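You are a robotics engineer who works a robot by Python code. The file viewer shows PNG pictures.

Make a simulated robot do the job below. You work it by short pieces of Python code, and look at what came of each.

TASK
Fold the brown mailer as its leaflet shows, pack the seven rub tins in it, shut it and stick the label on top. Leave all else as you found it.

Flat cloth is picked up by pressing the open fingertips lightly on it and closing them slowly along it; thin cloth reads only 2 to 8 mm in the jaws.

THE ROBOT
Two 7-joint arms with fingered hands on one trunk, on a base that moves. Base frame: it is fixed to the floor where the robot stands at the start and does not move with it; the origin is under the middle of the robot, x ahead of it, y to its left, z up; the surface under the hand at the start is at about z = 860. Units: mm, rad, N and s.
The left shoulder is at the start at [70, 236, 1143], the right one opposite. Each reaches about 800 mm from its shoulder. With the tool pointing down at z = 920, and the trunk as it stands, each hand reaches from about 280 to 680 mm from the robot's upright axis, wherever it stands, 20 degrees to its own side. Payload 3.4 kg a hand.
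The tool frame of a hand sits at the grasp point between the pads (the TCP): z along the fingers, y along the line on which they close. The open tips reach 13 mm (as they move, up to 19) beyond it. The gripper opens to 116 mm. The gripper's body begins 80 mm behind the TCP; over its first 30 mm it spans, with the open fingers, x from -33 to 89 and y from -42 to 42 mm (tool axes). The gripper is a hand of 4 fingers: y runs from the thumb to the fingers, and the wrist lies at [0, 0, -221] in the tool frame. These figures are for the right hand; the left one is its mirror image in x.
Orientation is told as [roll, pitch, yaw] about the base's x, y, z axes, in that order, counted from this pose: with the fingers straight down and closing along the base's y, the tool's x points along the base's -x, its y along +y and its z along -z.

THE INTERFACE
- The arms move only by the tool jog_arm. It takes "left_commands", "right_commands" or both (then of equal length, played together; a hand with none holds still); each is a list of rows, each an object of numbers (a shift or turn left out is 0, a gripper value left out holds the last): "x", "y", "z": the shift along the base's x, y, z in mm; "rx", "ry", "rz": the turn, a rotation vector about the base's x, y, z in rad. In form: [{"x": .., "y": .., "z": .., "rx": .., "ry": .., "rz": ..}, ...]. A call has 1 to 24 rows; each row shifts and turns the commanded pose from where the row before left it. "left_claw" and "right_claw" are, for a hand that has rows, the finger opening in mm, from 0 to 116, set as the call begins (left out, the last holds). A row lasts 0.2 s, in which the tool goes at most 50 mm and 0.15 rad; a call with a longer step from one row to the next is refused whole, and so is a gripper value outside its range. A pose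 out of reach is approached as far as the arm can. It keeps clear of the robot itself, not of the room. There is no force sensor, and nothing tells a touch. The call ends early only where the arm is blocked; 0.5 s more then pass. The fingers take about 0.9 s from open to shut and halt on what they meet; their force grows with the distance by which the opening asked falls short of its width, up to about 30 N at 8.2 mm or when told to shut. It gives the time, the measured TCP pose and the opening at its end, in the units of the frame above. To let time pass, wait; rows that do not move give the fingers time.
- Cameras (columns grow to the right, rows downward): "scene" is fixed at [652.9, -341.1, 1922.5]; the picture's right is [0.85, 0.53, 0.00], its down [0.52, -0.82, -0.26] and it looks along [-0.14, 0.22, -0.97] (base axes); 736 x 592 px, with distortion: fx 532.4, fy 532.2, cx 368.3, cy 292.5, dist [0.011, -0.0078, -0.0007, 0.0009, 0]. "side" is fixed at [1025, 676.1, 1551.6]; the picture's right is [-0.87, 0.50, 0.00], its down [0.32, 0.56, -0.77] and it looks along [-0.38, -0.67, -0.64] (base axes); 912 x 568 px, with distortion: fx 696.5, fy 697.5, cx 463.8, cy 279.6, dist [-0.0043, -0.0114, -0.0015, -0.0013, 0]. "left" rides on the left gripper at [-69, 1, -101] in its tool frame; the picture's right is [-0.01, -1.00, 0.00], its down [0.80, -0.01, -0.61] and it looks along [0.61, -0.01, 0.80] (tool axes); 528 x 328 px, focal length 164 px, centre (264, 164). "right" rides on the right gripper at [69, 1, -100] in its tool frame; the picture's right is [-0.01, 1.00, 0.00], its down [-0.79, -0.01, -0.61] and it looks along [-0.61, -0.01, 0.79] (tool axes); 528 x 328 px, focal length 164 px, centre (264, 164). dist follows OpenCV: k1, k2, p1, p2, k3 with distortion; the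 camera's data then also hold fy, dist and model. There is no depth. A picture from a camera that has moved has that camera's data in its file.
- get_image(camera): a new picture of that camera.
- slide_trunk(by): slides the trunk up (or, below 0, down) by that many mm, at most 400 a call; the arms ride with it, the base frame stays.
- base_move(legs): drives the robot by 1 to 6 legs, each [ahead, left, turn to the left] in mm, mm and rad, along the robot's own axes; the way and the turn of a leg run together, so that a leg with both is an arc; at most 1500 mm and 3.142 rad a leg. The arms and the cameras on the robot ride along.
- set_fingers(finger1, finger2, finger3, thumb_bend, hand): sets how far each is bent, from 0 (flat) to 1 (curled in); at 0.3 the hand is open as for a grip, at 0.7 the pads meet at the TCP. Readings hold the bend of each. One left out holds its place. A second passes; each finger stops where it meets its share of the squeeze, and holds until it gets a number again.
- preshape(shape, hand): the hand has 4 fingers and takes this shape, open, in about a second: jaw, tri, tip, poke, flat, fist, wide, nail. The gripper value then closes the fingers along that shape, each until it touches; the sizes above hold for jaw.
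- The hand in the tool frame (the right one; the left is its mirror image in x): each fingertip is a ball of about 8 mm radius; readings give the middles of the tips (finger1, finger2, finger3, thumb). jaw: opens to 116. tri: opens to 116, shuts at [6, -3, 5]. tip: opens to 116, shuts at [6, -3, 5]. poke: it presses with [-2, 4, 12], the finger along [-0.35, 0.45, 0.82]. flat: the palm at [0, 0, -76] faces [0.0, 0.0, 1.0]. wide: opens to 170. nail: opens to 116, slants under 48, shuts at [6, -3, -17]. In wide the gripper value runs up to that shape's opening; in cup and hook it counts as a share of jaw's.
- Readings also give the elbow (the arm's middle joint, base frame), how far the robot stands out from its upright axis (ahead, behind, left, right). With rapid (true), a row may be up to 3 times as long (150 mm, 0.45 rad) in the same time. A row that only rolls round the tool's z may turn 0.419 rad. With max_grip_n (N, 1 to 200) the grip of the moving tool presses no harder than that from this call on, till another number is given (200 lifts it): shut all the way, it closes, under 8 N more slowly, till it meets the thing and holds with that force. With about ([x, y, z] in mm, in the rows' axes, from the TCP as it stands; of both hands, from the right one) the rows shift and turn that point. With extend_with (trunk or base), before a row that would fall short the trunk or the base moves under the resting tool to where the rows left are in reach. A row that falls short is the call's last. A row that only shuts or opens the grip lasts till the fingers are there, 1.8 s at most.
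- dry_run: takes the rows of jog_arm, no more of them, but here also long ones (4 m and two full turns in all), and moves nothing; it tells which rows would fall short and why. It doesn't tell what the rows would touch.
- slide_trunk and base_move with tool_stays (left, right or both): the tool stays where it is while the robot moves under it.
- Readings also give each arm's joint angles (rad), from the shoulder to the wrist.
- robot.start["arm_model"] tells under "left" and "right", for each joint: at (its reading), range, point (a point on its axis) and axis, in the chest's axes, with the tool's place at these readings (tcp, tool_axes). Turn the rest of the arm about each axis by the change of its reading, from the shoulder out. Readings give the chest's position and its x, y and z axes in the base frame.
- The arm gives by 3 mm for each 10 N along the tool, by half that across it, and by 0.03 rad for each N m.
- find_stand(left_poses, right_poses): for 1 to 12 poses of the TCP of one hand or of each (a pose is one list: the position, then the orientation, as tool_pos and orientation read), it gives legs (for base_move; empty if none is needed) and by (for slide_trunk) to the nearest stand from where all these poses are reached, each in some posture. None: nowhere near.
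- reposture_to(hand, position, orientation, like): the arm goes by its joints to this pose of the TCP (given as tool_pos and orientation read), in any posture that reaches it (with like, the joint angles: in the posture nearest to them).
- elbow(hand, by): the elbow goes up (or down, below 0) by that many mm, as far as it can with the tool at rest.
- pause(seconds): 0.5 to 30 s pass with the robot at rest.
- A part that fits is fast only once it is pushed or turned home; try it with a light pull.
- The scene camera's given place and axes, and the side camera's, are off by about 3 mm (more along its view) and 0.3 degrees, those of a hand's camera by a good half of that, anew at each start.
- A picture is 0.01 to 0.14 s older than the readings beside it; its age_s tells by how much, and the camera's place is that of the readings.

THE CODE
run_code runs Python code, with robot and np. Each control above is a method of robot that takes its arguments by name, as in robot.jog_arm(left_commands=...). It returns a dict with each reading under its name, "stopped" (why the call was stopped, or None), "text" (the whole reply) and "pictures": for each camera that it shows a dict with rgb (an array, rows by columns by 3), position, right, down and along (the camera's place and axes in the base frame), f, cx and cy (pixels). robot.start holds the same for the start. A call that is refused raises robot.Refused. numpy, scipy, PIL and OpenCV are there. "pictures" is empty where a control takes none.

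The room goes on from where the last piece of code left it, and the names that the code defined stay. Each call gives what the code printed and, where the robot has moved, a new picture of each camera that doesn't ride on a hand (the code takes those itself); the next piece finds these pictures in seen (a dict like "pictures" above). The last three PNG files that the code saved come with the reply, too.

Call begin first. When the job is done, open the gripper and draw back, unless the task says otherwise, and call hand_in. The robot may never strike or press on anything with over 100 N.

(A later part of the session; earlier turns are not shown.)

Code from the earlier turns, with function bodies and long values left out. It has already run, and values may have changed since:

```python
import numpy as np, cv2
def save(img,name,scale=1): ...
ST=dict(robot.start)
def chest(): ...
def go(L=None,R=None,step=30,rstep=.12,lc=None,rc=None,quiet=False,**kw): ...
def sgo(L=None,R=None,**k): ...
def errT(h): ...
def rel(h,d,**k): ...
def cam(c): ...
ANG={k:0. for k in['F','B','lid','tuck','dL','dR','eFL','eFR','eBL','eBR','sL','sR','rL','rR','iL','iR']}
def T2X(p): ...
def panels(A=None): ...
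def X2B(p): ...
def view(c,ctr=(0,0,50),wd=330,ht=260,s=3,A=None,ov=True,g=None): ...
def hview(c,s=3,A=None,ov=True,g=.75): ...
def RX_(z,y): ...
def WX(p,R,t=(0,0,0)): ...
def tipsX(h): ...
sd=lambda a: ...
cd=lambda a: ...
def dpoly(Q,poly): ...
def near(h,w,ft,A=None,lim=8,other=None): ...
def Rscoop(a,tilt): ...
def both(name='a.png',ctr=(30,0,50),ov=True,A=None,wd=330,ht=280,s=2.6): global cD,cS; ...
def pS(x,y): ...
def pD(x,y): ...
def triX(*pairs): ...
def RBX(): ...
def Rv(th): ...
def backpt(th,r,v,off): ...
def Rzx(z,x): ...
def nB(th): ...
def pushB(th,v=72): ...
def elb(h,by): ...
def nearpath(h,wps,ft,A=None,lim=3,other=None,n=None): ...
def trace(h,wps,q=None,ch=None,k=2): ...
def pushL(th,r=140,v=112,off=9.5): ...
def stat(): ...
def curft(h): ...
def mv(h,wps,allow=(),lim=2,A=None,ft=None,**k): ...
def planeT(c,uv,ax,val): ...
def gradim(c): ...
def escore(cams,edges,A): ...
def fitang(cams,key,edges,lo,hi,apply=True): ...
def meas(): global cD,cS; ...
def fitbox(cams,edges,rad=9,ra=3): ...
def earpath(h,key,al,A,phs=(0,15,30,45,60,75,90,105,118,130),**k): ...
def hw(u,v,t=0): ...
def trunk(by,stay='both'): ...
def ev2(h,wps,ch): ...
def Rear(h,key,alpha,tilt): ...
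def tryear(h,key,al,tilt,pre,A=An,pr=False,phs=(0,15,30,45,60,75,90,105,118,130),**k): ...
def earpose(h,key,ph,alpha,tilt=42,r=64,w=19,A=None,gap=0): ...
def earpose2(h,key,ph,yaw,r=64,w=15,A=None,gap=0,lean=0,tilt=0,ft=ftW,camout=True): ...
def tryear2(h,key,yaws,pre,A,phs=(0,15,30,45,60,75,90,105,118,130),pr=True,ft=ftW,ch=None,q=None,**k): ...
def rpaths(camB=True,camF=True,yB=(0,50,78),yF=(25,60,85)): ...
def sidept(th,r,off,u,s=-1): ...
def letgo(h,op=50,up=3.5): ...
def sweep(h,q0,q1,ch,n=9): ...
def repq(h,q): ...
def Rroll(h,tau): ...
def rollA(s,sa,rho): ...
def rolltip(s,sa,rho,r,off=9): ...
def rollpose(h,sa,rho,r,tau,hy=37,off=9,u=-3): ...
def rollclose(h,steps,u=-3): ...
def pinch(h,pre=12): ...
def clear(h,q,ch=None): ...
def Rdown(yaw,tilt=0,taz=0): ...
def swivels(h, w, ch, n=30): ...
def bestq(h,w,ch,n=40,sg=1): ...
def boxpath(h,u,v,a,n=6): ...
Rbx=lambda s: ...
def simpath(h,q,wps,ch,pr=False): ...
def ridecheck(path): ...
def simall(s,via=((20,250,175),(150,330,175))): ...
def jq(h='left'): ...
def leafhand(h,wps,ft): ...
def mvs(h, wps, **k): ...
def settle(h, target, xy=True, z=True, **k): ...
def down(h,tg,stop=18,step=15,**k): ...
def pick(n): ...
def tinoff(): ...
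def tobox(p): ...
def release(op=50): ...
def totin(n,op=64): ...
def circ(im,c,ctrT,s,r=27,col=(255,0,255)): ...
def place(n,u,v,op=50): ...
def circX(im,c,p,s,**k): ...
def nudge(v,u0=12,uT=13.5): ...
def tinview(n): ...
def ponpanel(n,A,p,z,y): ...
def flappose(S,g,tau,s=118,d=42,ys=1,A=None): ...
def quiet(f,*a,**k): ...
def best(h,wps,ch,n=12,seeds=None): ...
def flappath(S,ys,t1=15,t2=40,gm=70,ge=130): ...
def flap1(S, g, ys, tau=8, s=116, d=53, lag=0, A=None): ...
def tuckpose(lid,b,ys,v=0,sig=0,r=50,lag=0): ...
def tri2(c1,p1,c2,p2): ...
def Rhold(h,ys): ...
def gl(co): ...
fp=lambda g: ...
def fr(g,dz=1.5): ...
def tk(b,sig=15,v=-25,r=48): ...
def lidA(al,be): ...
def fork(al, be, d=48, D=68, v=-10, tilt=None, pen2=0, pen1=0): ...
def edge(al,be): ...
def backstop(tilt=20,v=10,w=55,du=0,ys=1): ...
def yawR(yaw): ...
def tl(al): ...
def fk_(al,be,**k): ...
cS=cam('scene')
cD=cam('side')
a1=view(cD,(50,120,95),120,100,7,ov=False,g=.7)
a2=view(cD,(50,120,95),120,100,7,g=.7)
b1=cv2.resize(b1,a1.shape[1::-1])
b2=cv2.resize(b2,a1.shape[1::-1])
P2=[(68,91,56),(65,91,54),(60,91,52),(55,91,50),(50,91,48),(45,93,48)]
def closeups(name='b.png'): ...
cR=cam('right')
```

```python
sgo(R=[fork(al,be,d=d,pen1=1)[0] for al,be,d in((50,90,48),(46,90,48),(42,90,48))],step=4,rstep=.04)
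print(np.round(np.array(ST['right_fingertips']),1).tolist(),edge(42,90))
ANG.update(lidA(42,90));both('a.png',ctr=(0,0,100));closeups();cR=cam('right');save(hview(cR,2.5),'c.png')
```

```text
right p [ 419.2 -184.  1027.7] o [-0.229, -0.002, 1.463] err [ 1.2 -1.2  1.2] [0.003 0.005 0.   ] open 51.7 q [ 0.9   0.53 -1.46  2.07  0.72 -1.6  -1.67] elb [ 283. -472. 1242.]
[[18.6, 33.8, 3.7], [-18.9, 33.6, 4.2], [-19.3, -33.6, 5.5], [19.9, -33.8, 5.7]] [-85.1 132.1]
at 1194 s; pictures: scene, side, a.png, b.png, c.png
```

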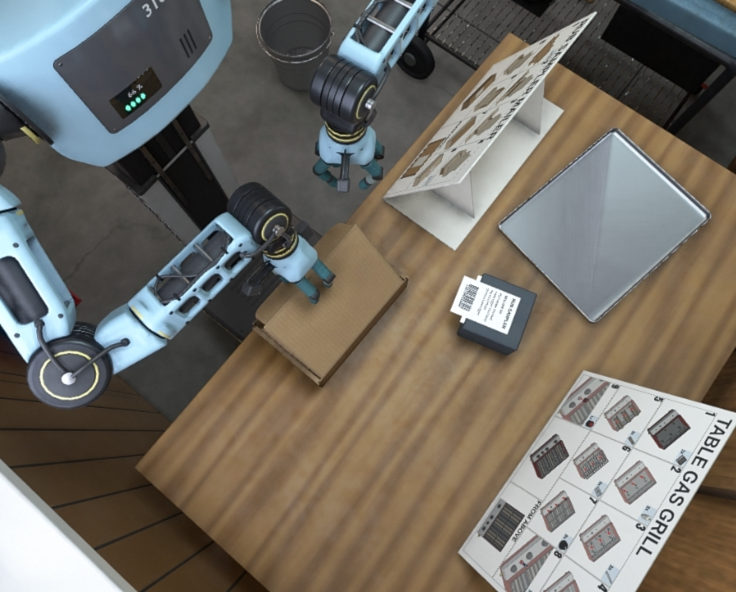

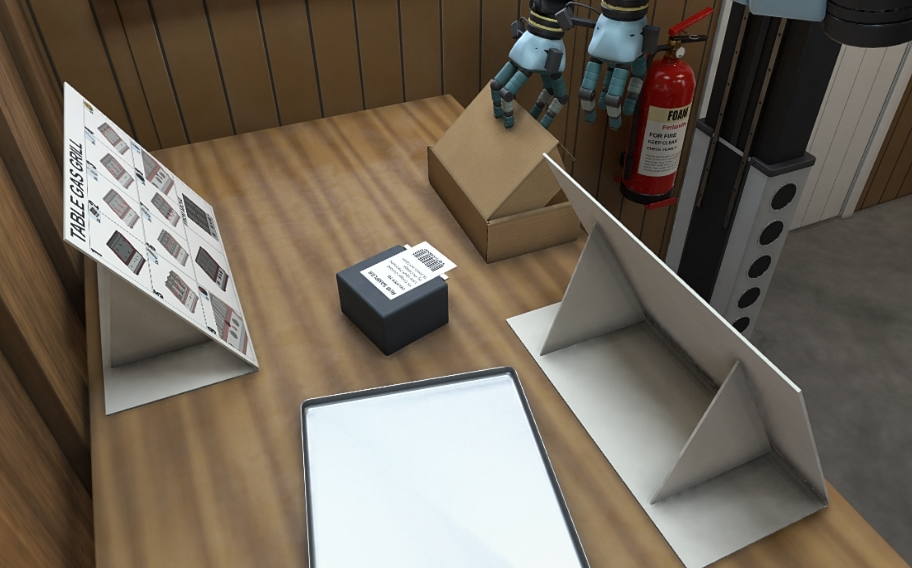

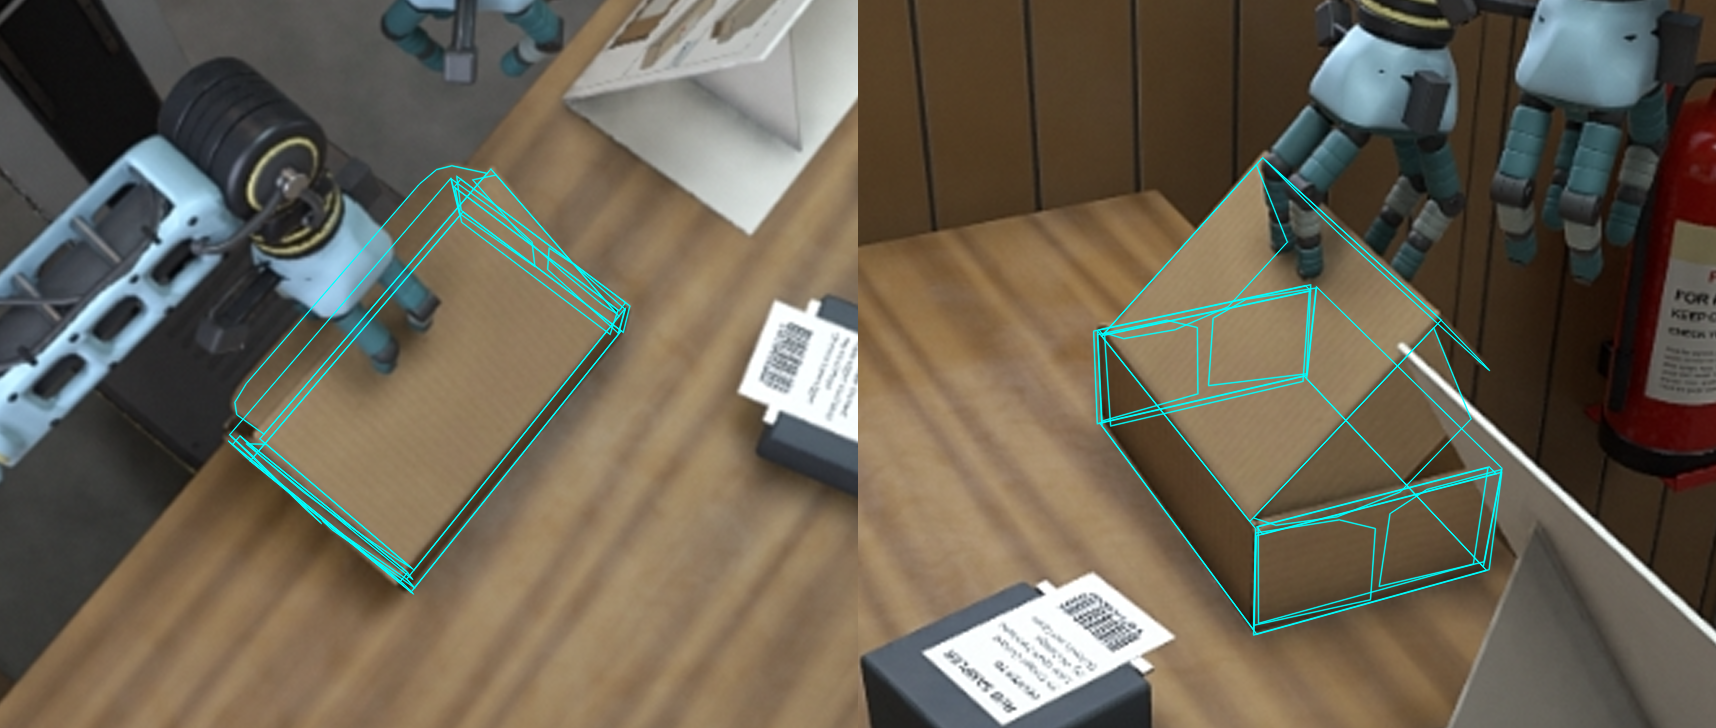

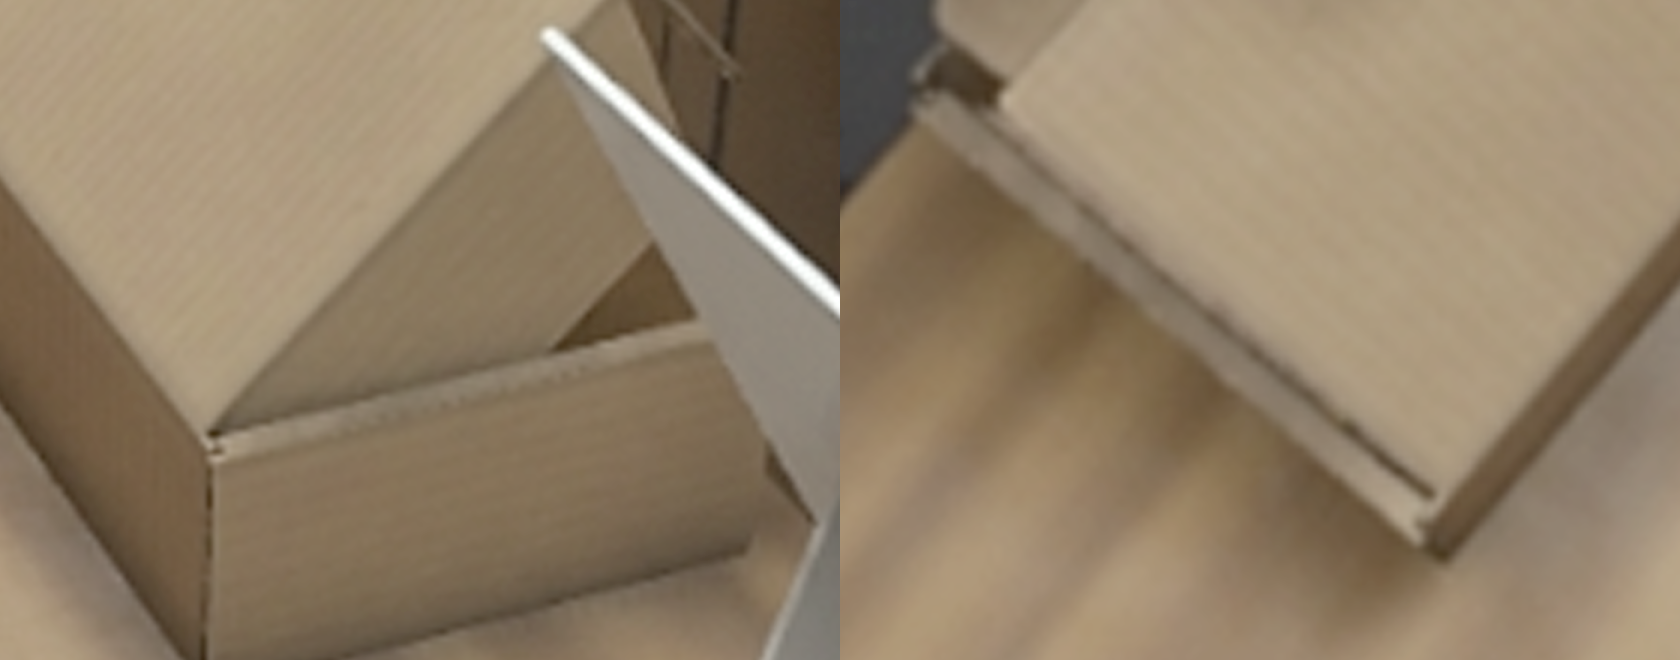

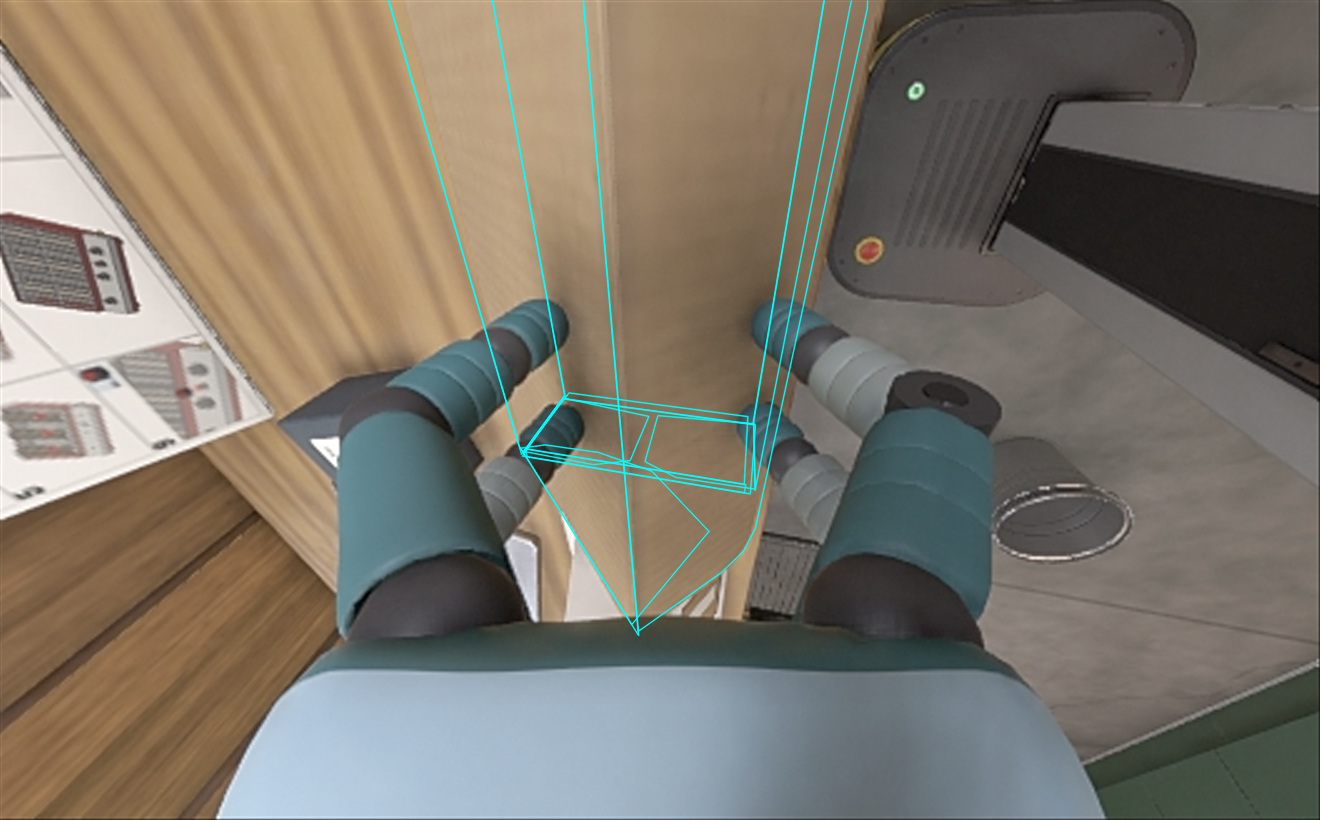

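```python
go(L=[(None,None)],lc=56,quiet=True)
wpsL=[WX((-20,165,245),yawR(325)),WX((70,155,220),yawR(360)),WX((135,100,160),yawR(360)),backstop(15,v=5,w=115,du=14),backstop(15,v=5,w=56,du=8)]
for w_ in wpsL:
    mvs('left',[w_],step=28);print(clear('left',jq('left')),np.round(jq('left'),2))
print(np.round(errT('left'),1),np.round(tipsX('left'),1).tolist())
both('a.png',ctr=(30,0,100));cL=cam('left');save(hview(cL,2.5),'c.png')
```

```text
('leaf', 101) [ 1.37  0.78 -1.58  2.06  1.37 -1.5   2.25]
('leaf', 59) [ 1.33  0.59 -1.56  1.63  1.36 -1.46  2.62]
('leaf', 110) [ 1.26  0.21 -1.58  1.04  1.34 -1.35  2.42]
('leaf', 106) [ 1.11  0.02 -1.48  0.78  1.38 -1.13  2.29]
('disp', 76) [ 1.03 -0.14 -1.51  0.47  1.43 -1.02  2.12]
[ 1.6 -0.2 -0.5] [[140.4, 39.2, 43.3], [103.0, 38.5, 42.2], [102.6, -31.1, 60.3], [139.8, -31.2, 59.9]]
at 1203 s; pictures: scene, side, a.png, c.png
```

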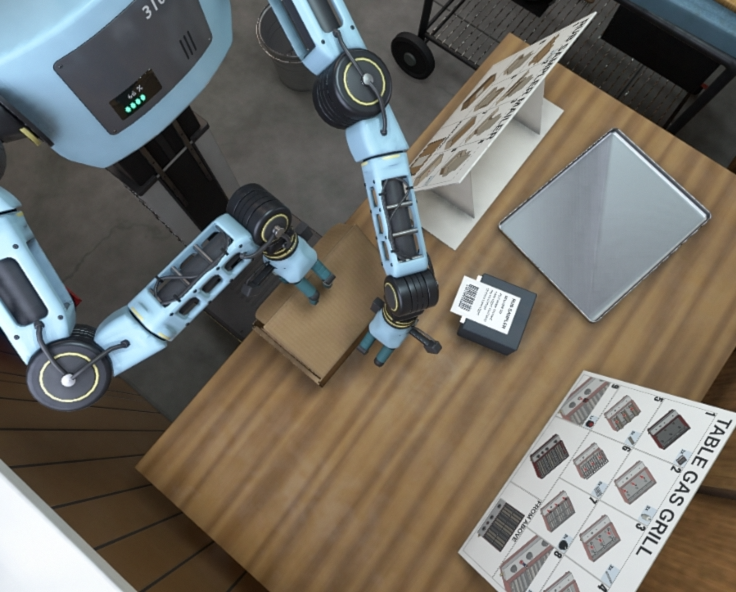

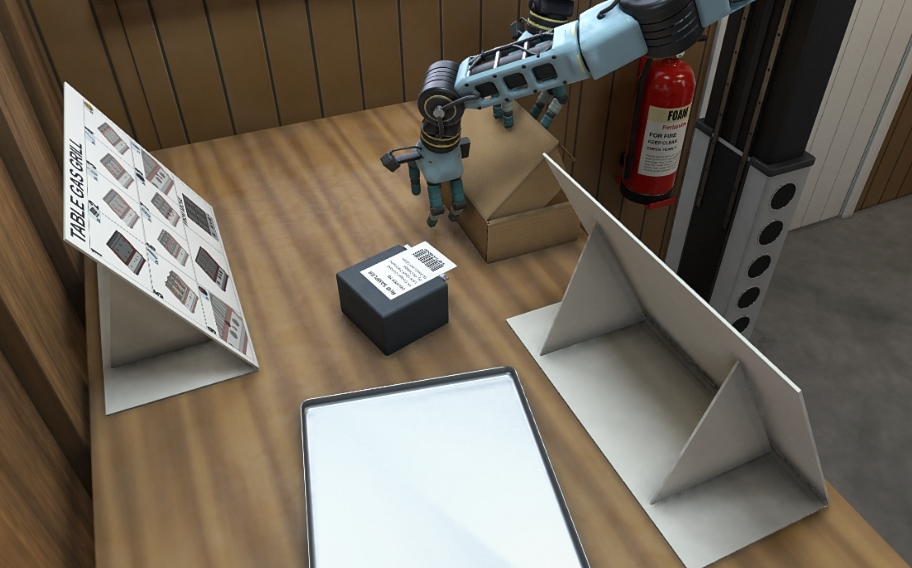

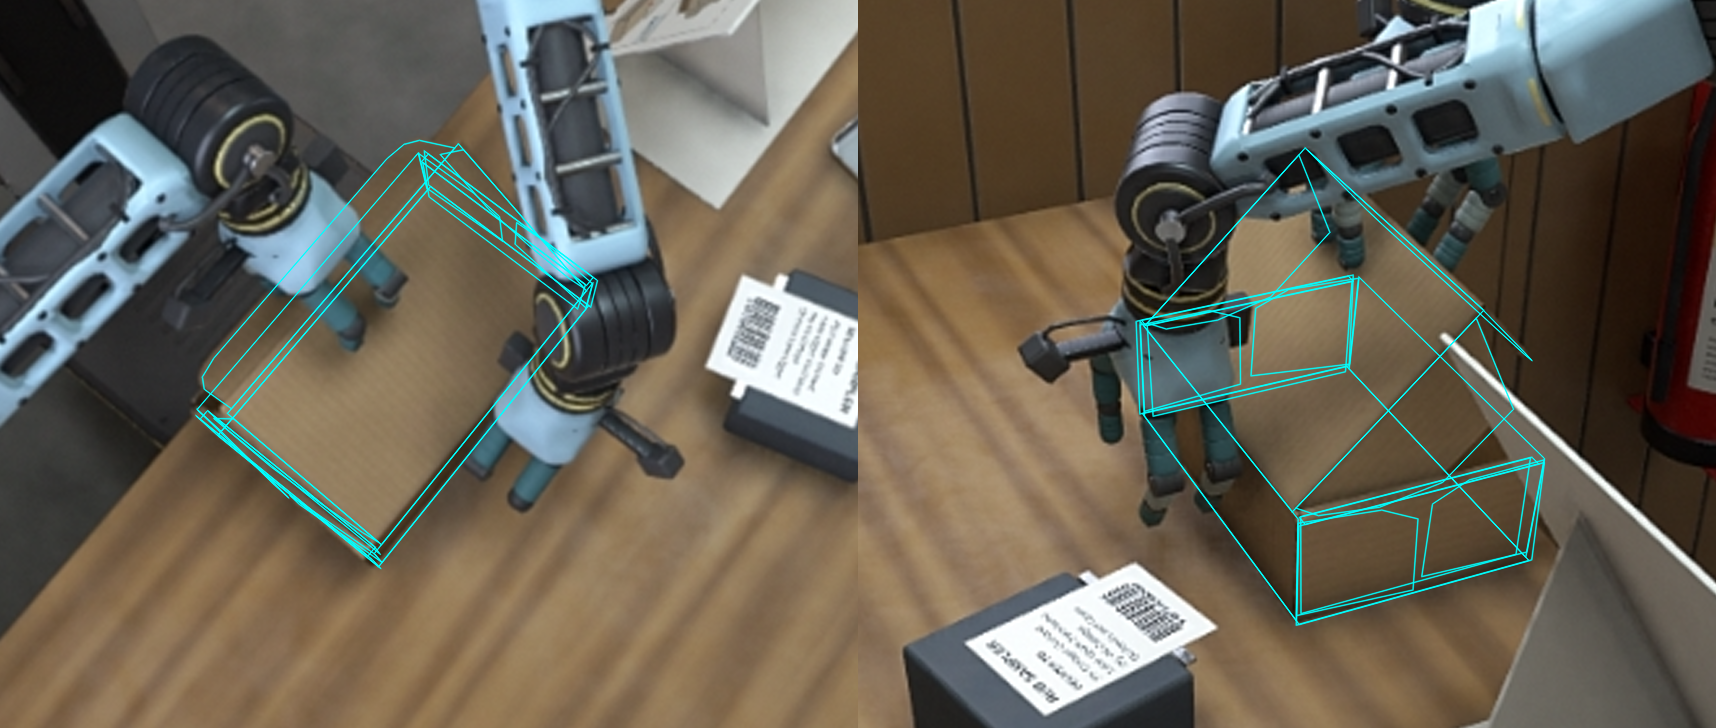

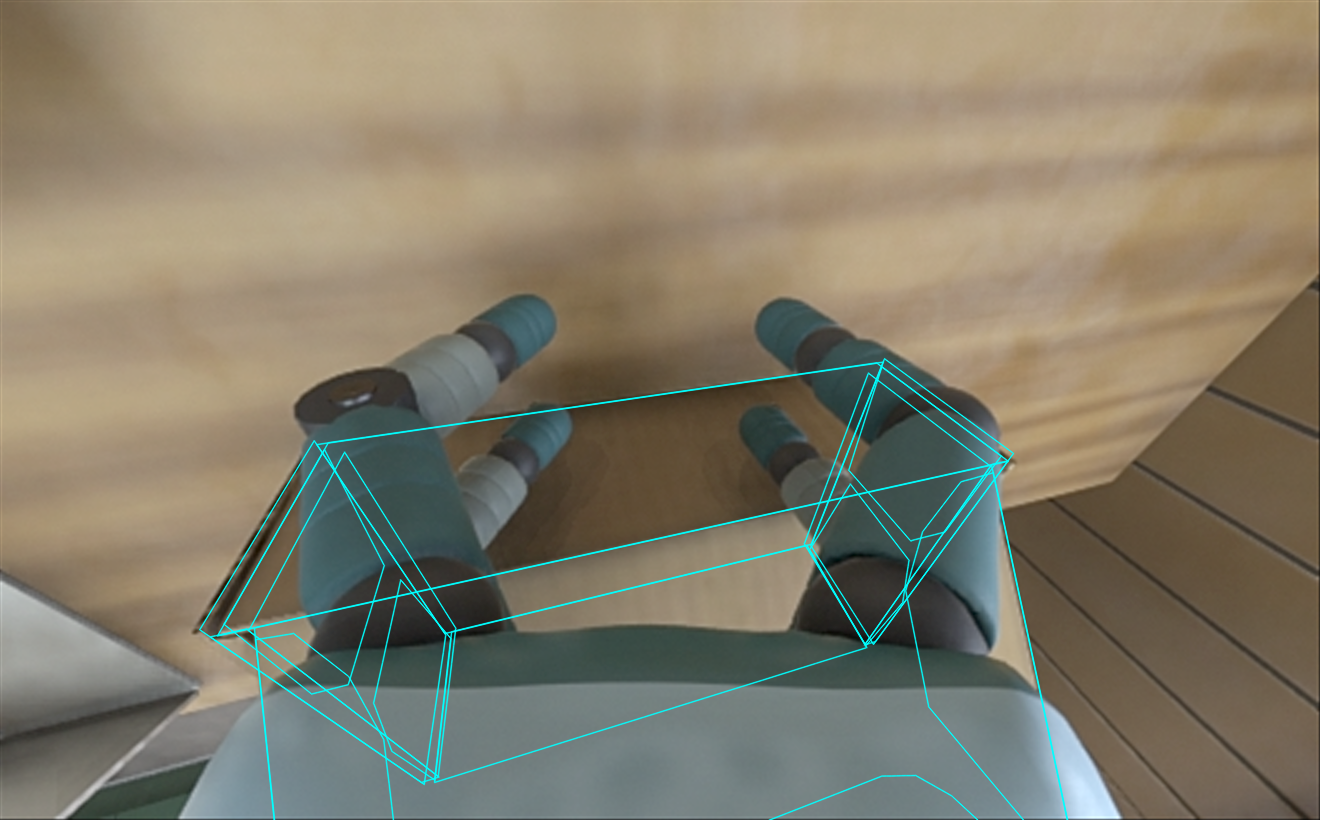

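```python
rel('left',(-9,0,0),step=4,quiet=True);print(np.round(tipsX('left'),1).tolist())
ANG['B']=88.8
P3=[(39,95),(36,100),(33,104),(30,106),(27.5,106.5)]
for al,be in P3+[(25,106),(22,105),(19,104)]: print(al,be,fork(al,be,d=47)[1:],edge(al,be))
sgo(R=[fork(al,be,d=47,pen1=1,pen2=1)[0] for al,be in P3],step=3.5,rstep=.035)
print(np.round(np.array(ST['right_fingertips']),1).tolist(),np.round(errT('left'),1))
ANG.update(lidA(27.5,106.5));both('a.png',ctr=(-20,0,90));cR=cam('right');save(hview(cR,2.5),'c.png')
save(np.hstack([view(cS,(-70,-100,90),110,86,7.6,ov=False,g=.7),view(cS,(-70,-100,90),110,86,7.6,ov=True,g=.7)]),'b.png')
```

```text
[[131.2, 39.9, 43.2], [93.8, 39.2, 42.1], [93.3, -30.4, 60.1], [130.5, -30.5, 59.9]]
39 95 (np.float64(17.4), np.float64(17.4), 126, array([-75., -10., 144.])) [-81.9 119.5]
36 100 (np.float64(20.7), np.float64(20.7), 122, array([-75., -10., 133.])) [-78.5 107.8]
33 104 (np.float64(23.6), np.float64(23.6), 119, array([-75., -10., 123.])) [-75.3  97.4]
30 106 (np.float64(26.4), np.float64(26.4), 117, array([-75., -10., 114.])) [-73.7  88.5]
27.5 106.5 (np.float64(28.9), np.float64(28.9), 117, array([-76., -10., 106.])) [-73.5  81.5]
25 106 (np.float64(31.4), np.float64(31.4), 117, array([-78., -10., 100.])) [-74.1  74.8]
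22 105 (np.float64(34.5), np.float64(34.5), 118, array([-79., -10.,  91.])) [-75.   66.8]
19 104 (np.float64(37.6), np.float64(37.6), 119, array([-81., -10.,  83.])) [-75.4  58.6]
right p [ 414.3 -183.3  986.9] o [-0.465, -0.005, 1.456] err [ 0.  -0.9  1.2] [ 0.006  0.005 -0.007] open 52.7 q [ 0.83  0.54 -1.66  2.09  0.32 -1.52 -1.5 ] elb [ 269. -469. 1227.]
[[18.9, 34.3, 3.4], [-18.4, 33.9, 4.0], [-18.9, -35.6, 3.7], [18.6, -35.5, 4.9]] [ 1.2  0.3 -0.4]
at 1207 s; pictures: scene, side, a.png, c.png, b.png
```

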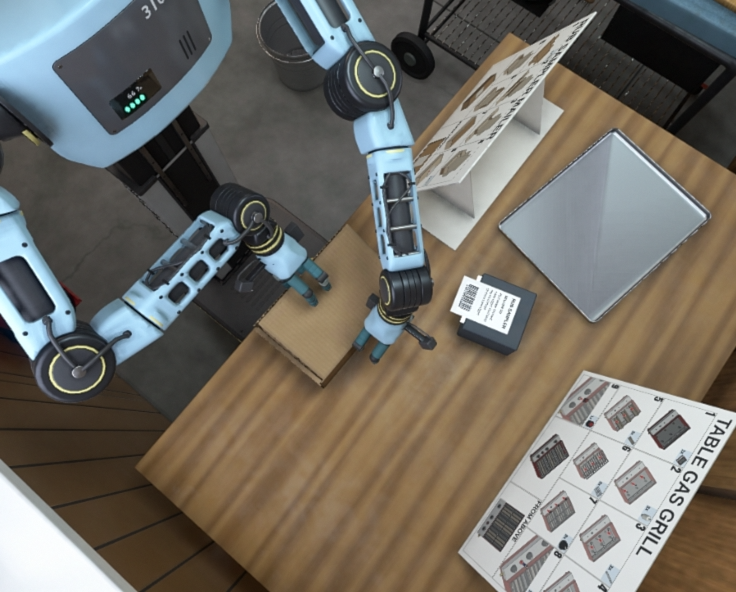

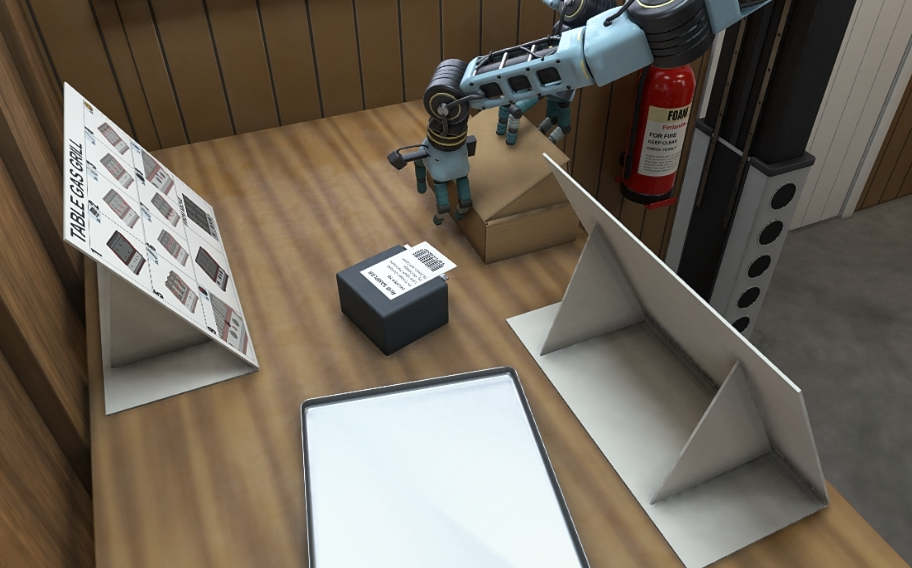

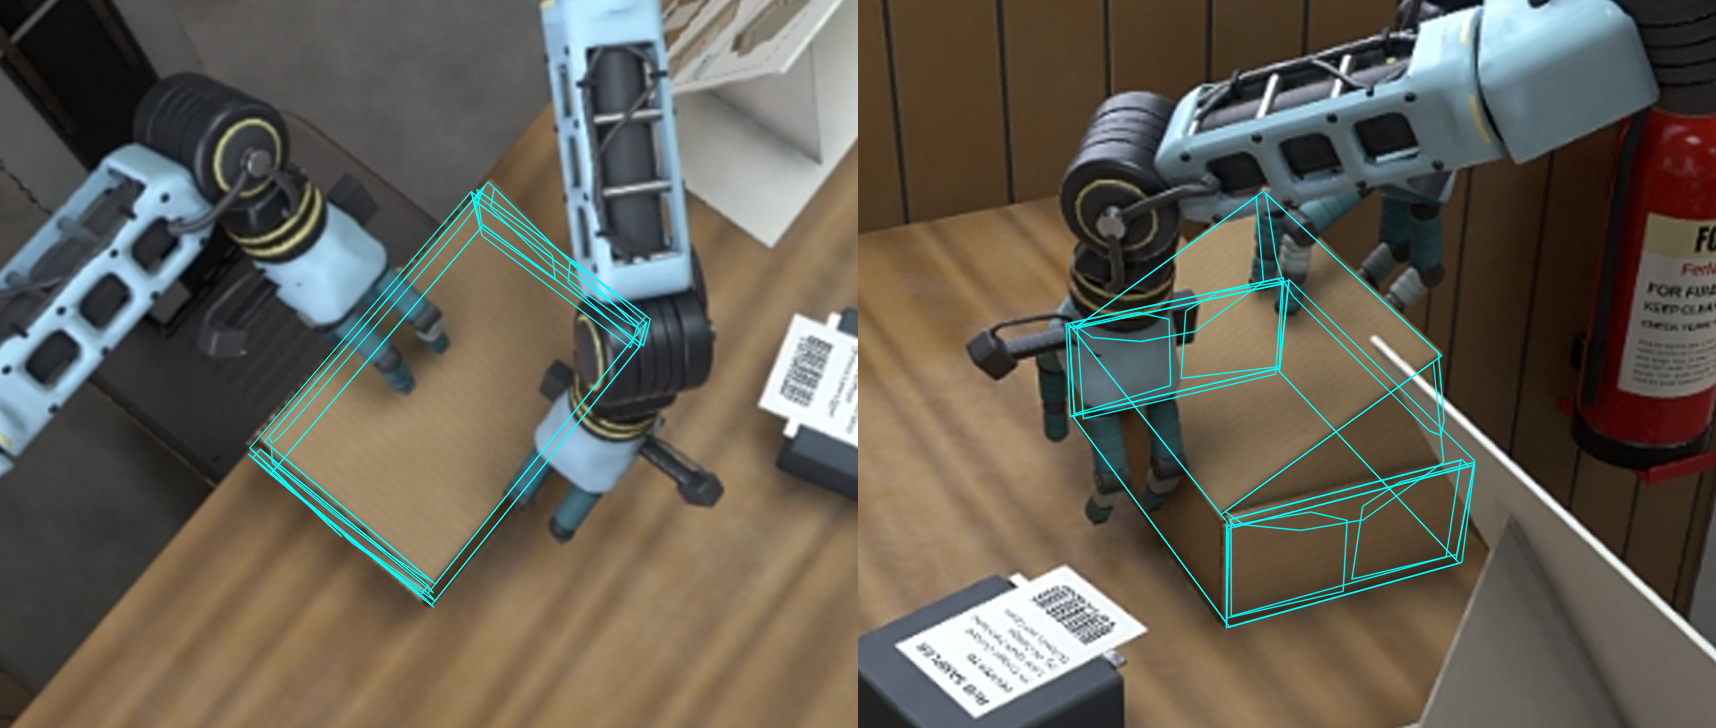

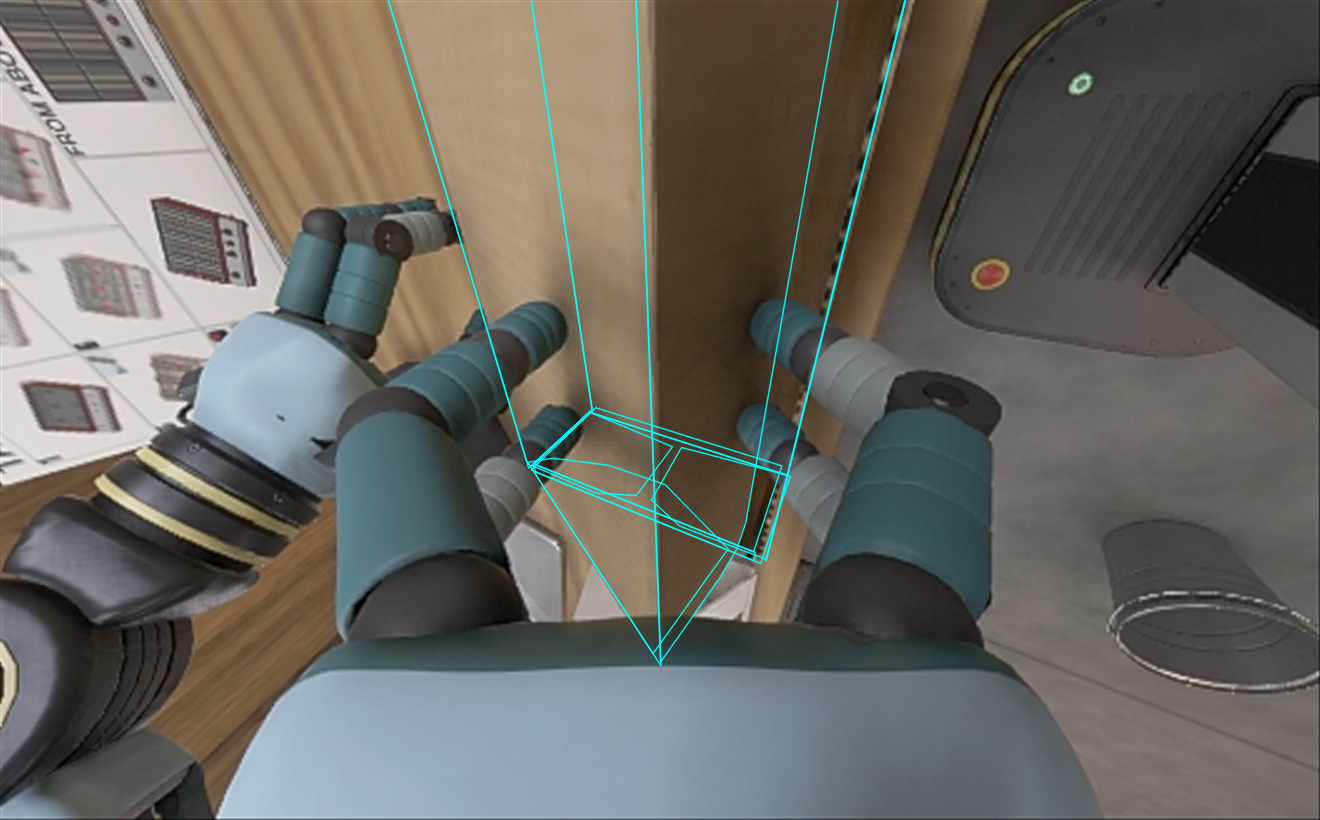

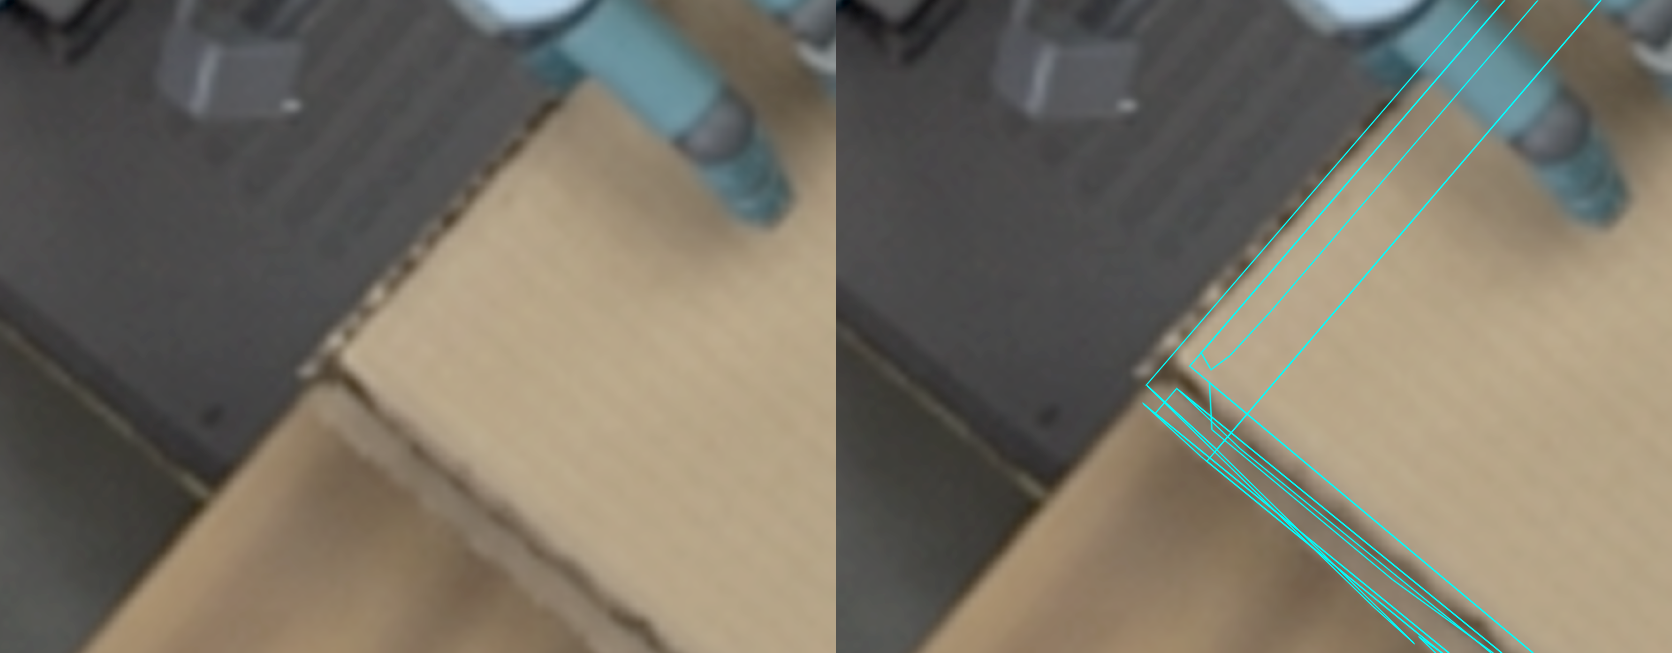

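```python
P4=[(25,106),(22,104.5),(19.5,103)]
sgo(R=[fork(al,be,d=46,pen1=1,pen2=1)[0] for al,be in P4],step=3.5,rstep=.035)
ANG.update(lidA(19.5,103));cR=cam('right');save(hview(cR,2.5),'b.png')
def onlid(al,s,tilt,v=-10,pen=1,D=68):
    c1=(panels(lidA(al,95))['Tlid']@[157+s,v,1.5-9+pen,1])[:3];y=np.array([cd(tilt),0,sd(tilt)]);z=np.array([sd(tilt),0,-cd(tilt)])
    return X2B(c1-y*D/2-z*4.5),RX_(z,-y)
_,t_,_,s_,_=fork(19.5,103,d=46,pen1=1,pen2=1);print(t_,s_)
sgo(R=[onlid(19.5,s_,t_-6),onlid(18,s_,t_-14),onlid(15,s_,t_-22)],step=4,rstep=.04)
ANG.update(lidA(15,98));both('a.png',ctr=(-20,0,90));cR=cam('right');save(hview(cR,2.5),'c.png')
print(np.round(np.array(ST['right_fingertips']),1).tolist())
```

```text
right p [ 406.  -181.3  969.2] o [-0.588, -0.004, 1.461] err [-0.6  0.3  0.7] [ 0.004  0.003 -0.002] open 53.2 q [ 0.78  0.52 -1.75  2.07  0.1  -1.52 -1.41] elb [ 261. -466. 1214.]
33.9 116
right p [ 401.4 -180.5  974.4] o [-0.211, -0.003, 1.46] err [1.6 0.4 1.8] [ 0.003 -0.004 -0.003] open 51.1 q [ 0.84  0.52 -1.56  2.    0.64 -1.49 -1.63] elb [ 272. -471. 1227.]
[[19.4, 33.4, 4.7], [-18.4, 33.9, 4.0], [-18.6, -33.8, 5.1], [19.3, -33.9, 4.7]]
at 1212 s; pictures: scene, side, b.png, a.png, c.png
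```

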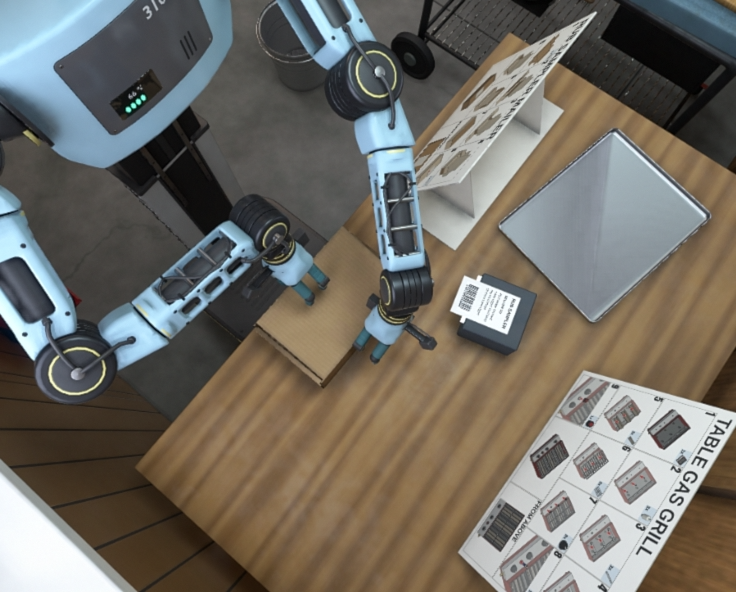

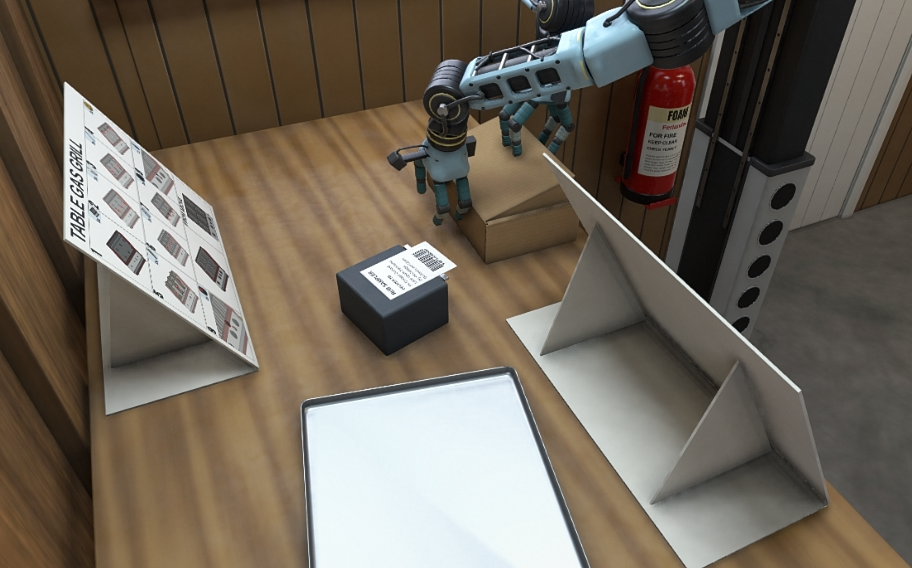

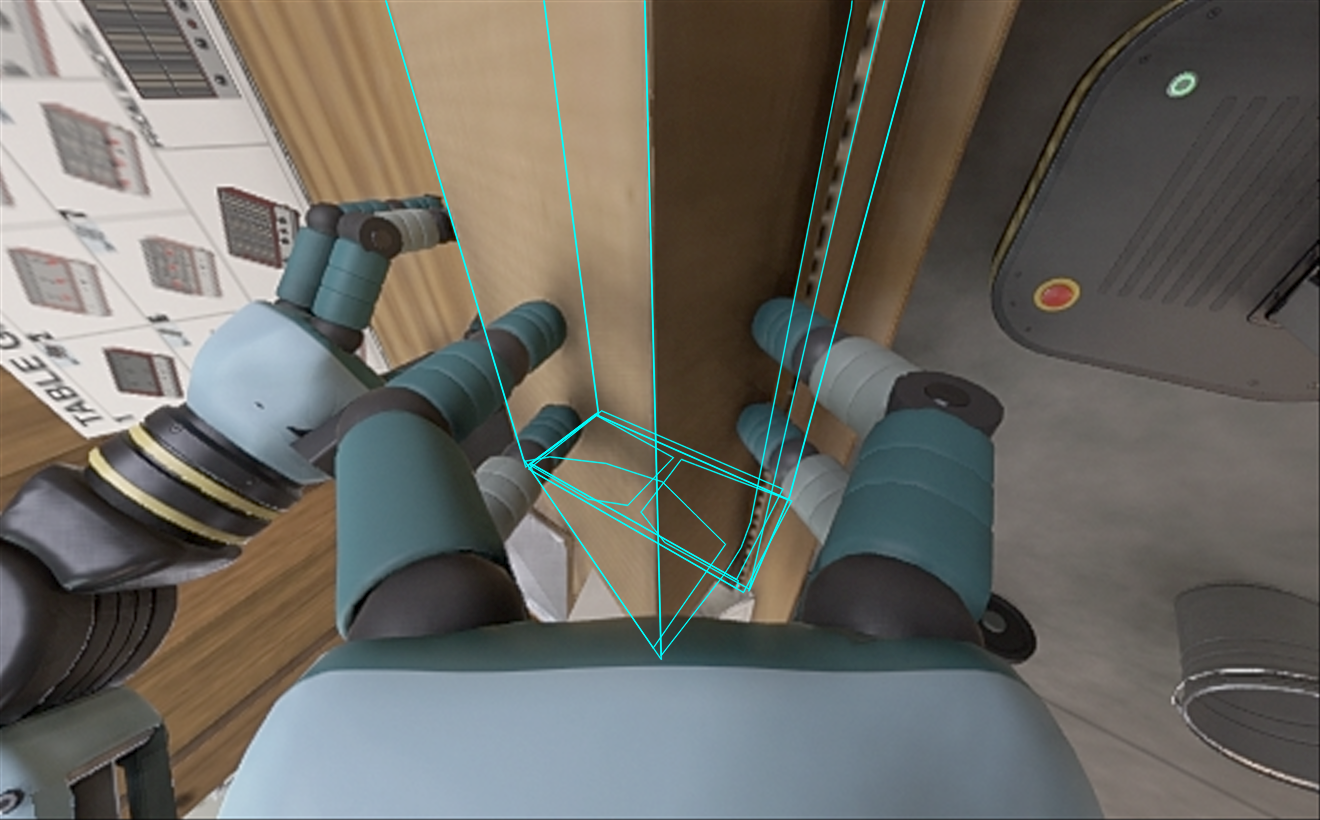

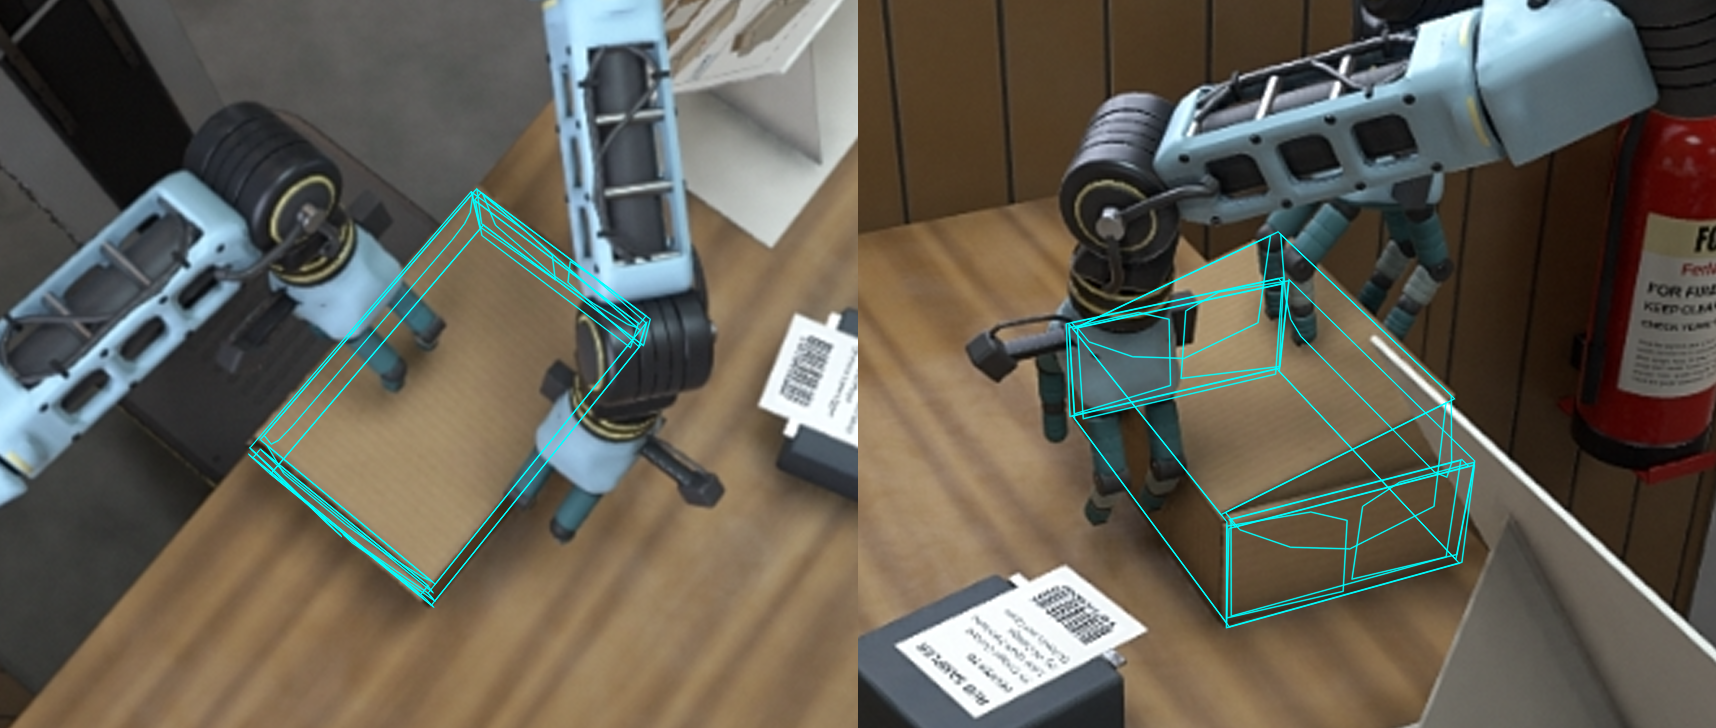

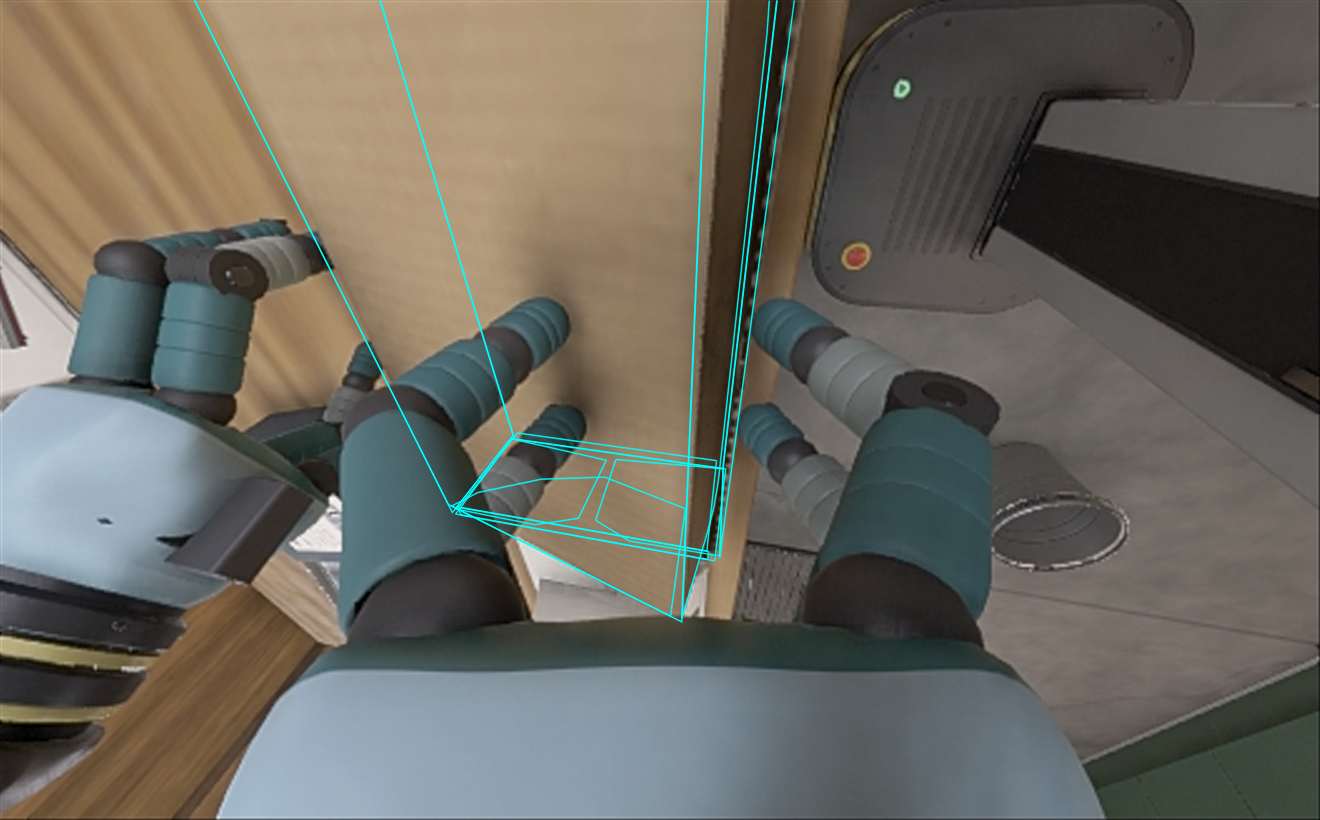

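```python
for al,t_ in((10,7),(6,3),(3,1),(1,0),(-.5,0)):
    sgo(R=[onlid(al,116,t_,pen=0)],step=3,rstep=.04,quiet=True);print(al,np.round(errT('right'),1),np.round(tipsX('right')[2:],1).tolist())
    if errT('right')[2]>6:break
ANG.update(lidA(0,90));both('a.png',ctr=(-20,0,70),ov=False);cR=cam('right');save(hview(cR,2.5,ov=False),'c.png')
```

```text
10 [-0.1 -0.5  2. ] [[-30.1, 8.4, 108.9], [-30.7, -28.9, 108.6]]
6 [-0.  -1.1  1. ] [[-31.7, 7.7, 99.8], [-31.6, -30.1, 99.2]]
3 [-0.3 -1.4  0.9] [[-32.9, 7.5, 93.6], [-32.8, -30.3, 93.0]]
1 [ 1.  -0.2  0.7] [[-33.6, 9.3, 89.4], [-32.9, -28.3, 89.6]]
-0.5 [-0.4  0.2  1.6] [[-33.7, 9.9, 87.6], [-33.8, -27.5, 87.4]]
at 1216 s; pictures: scene, side, a.png, c.png
```

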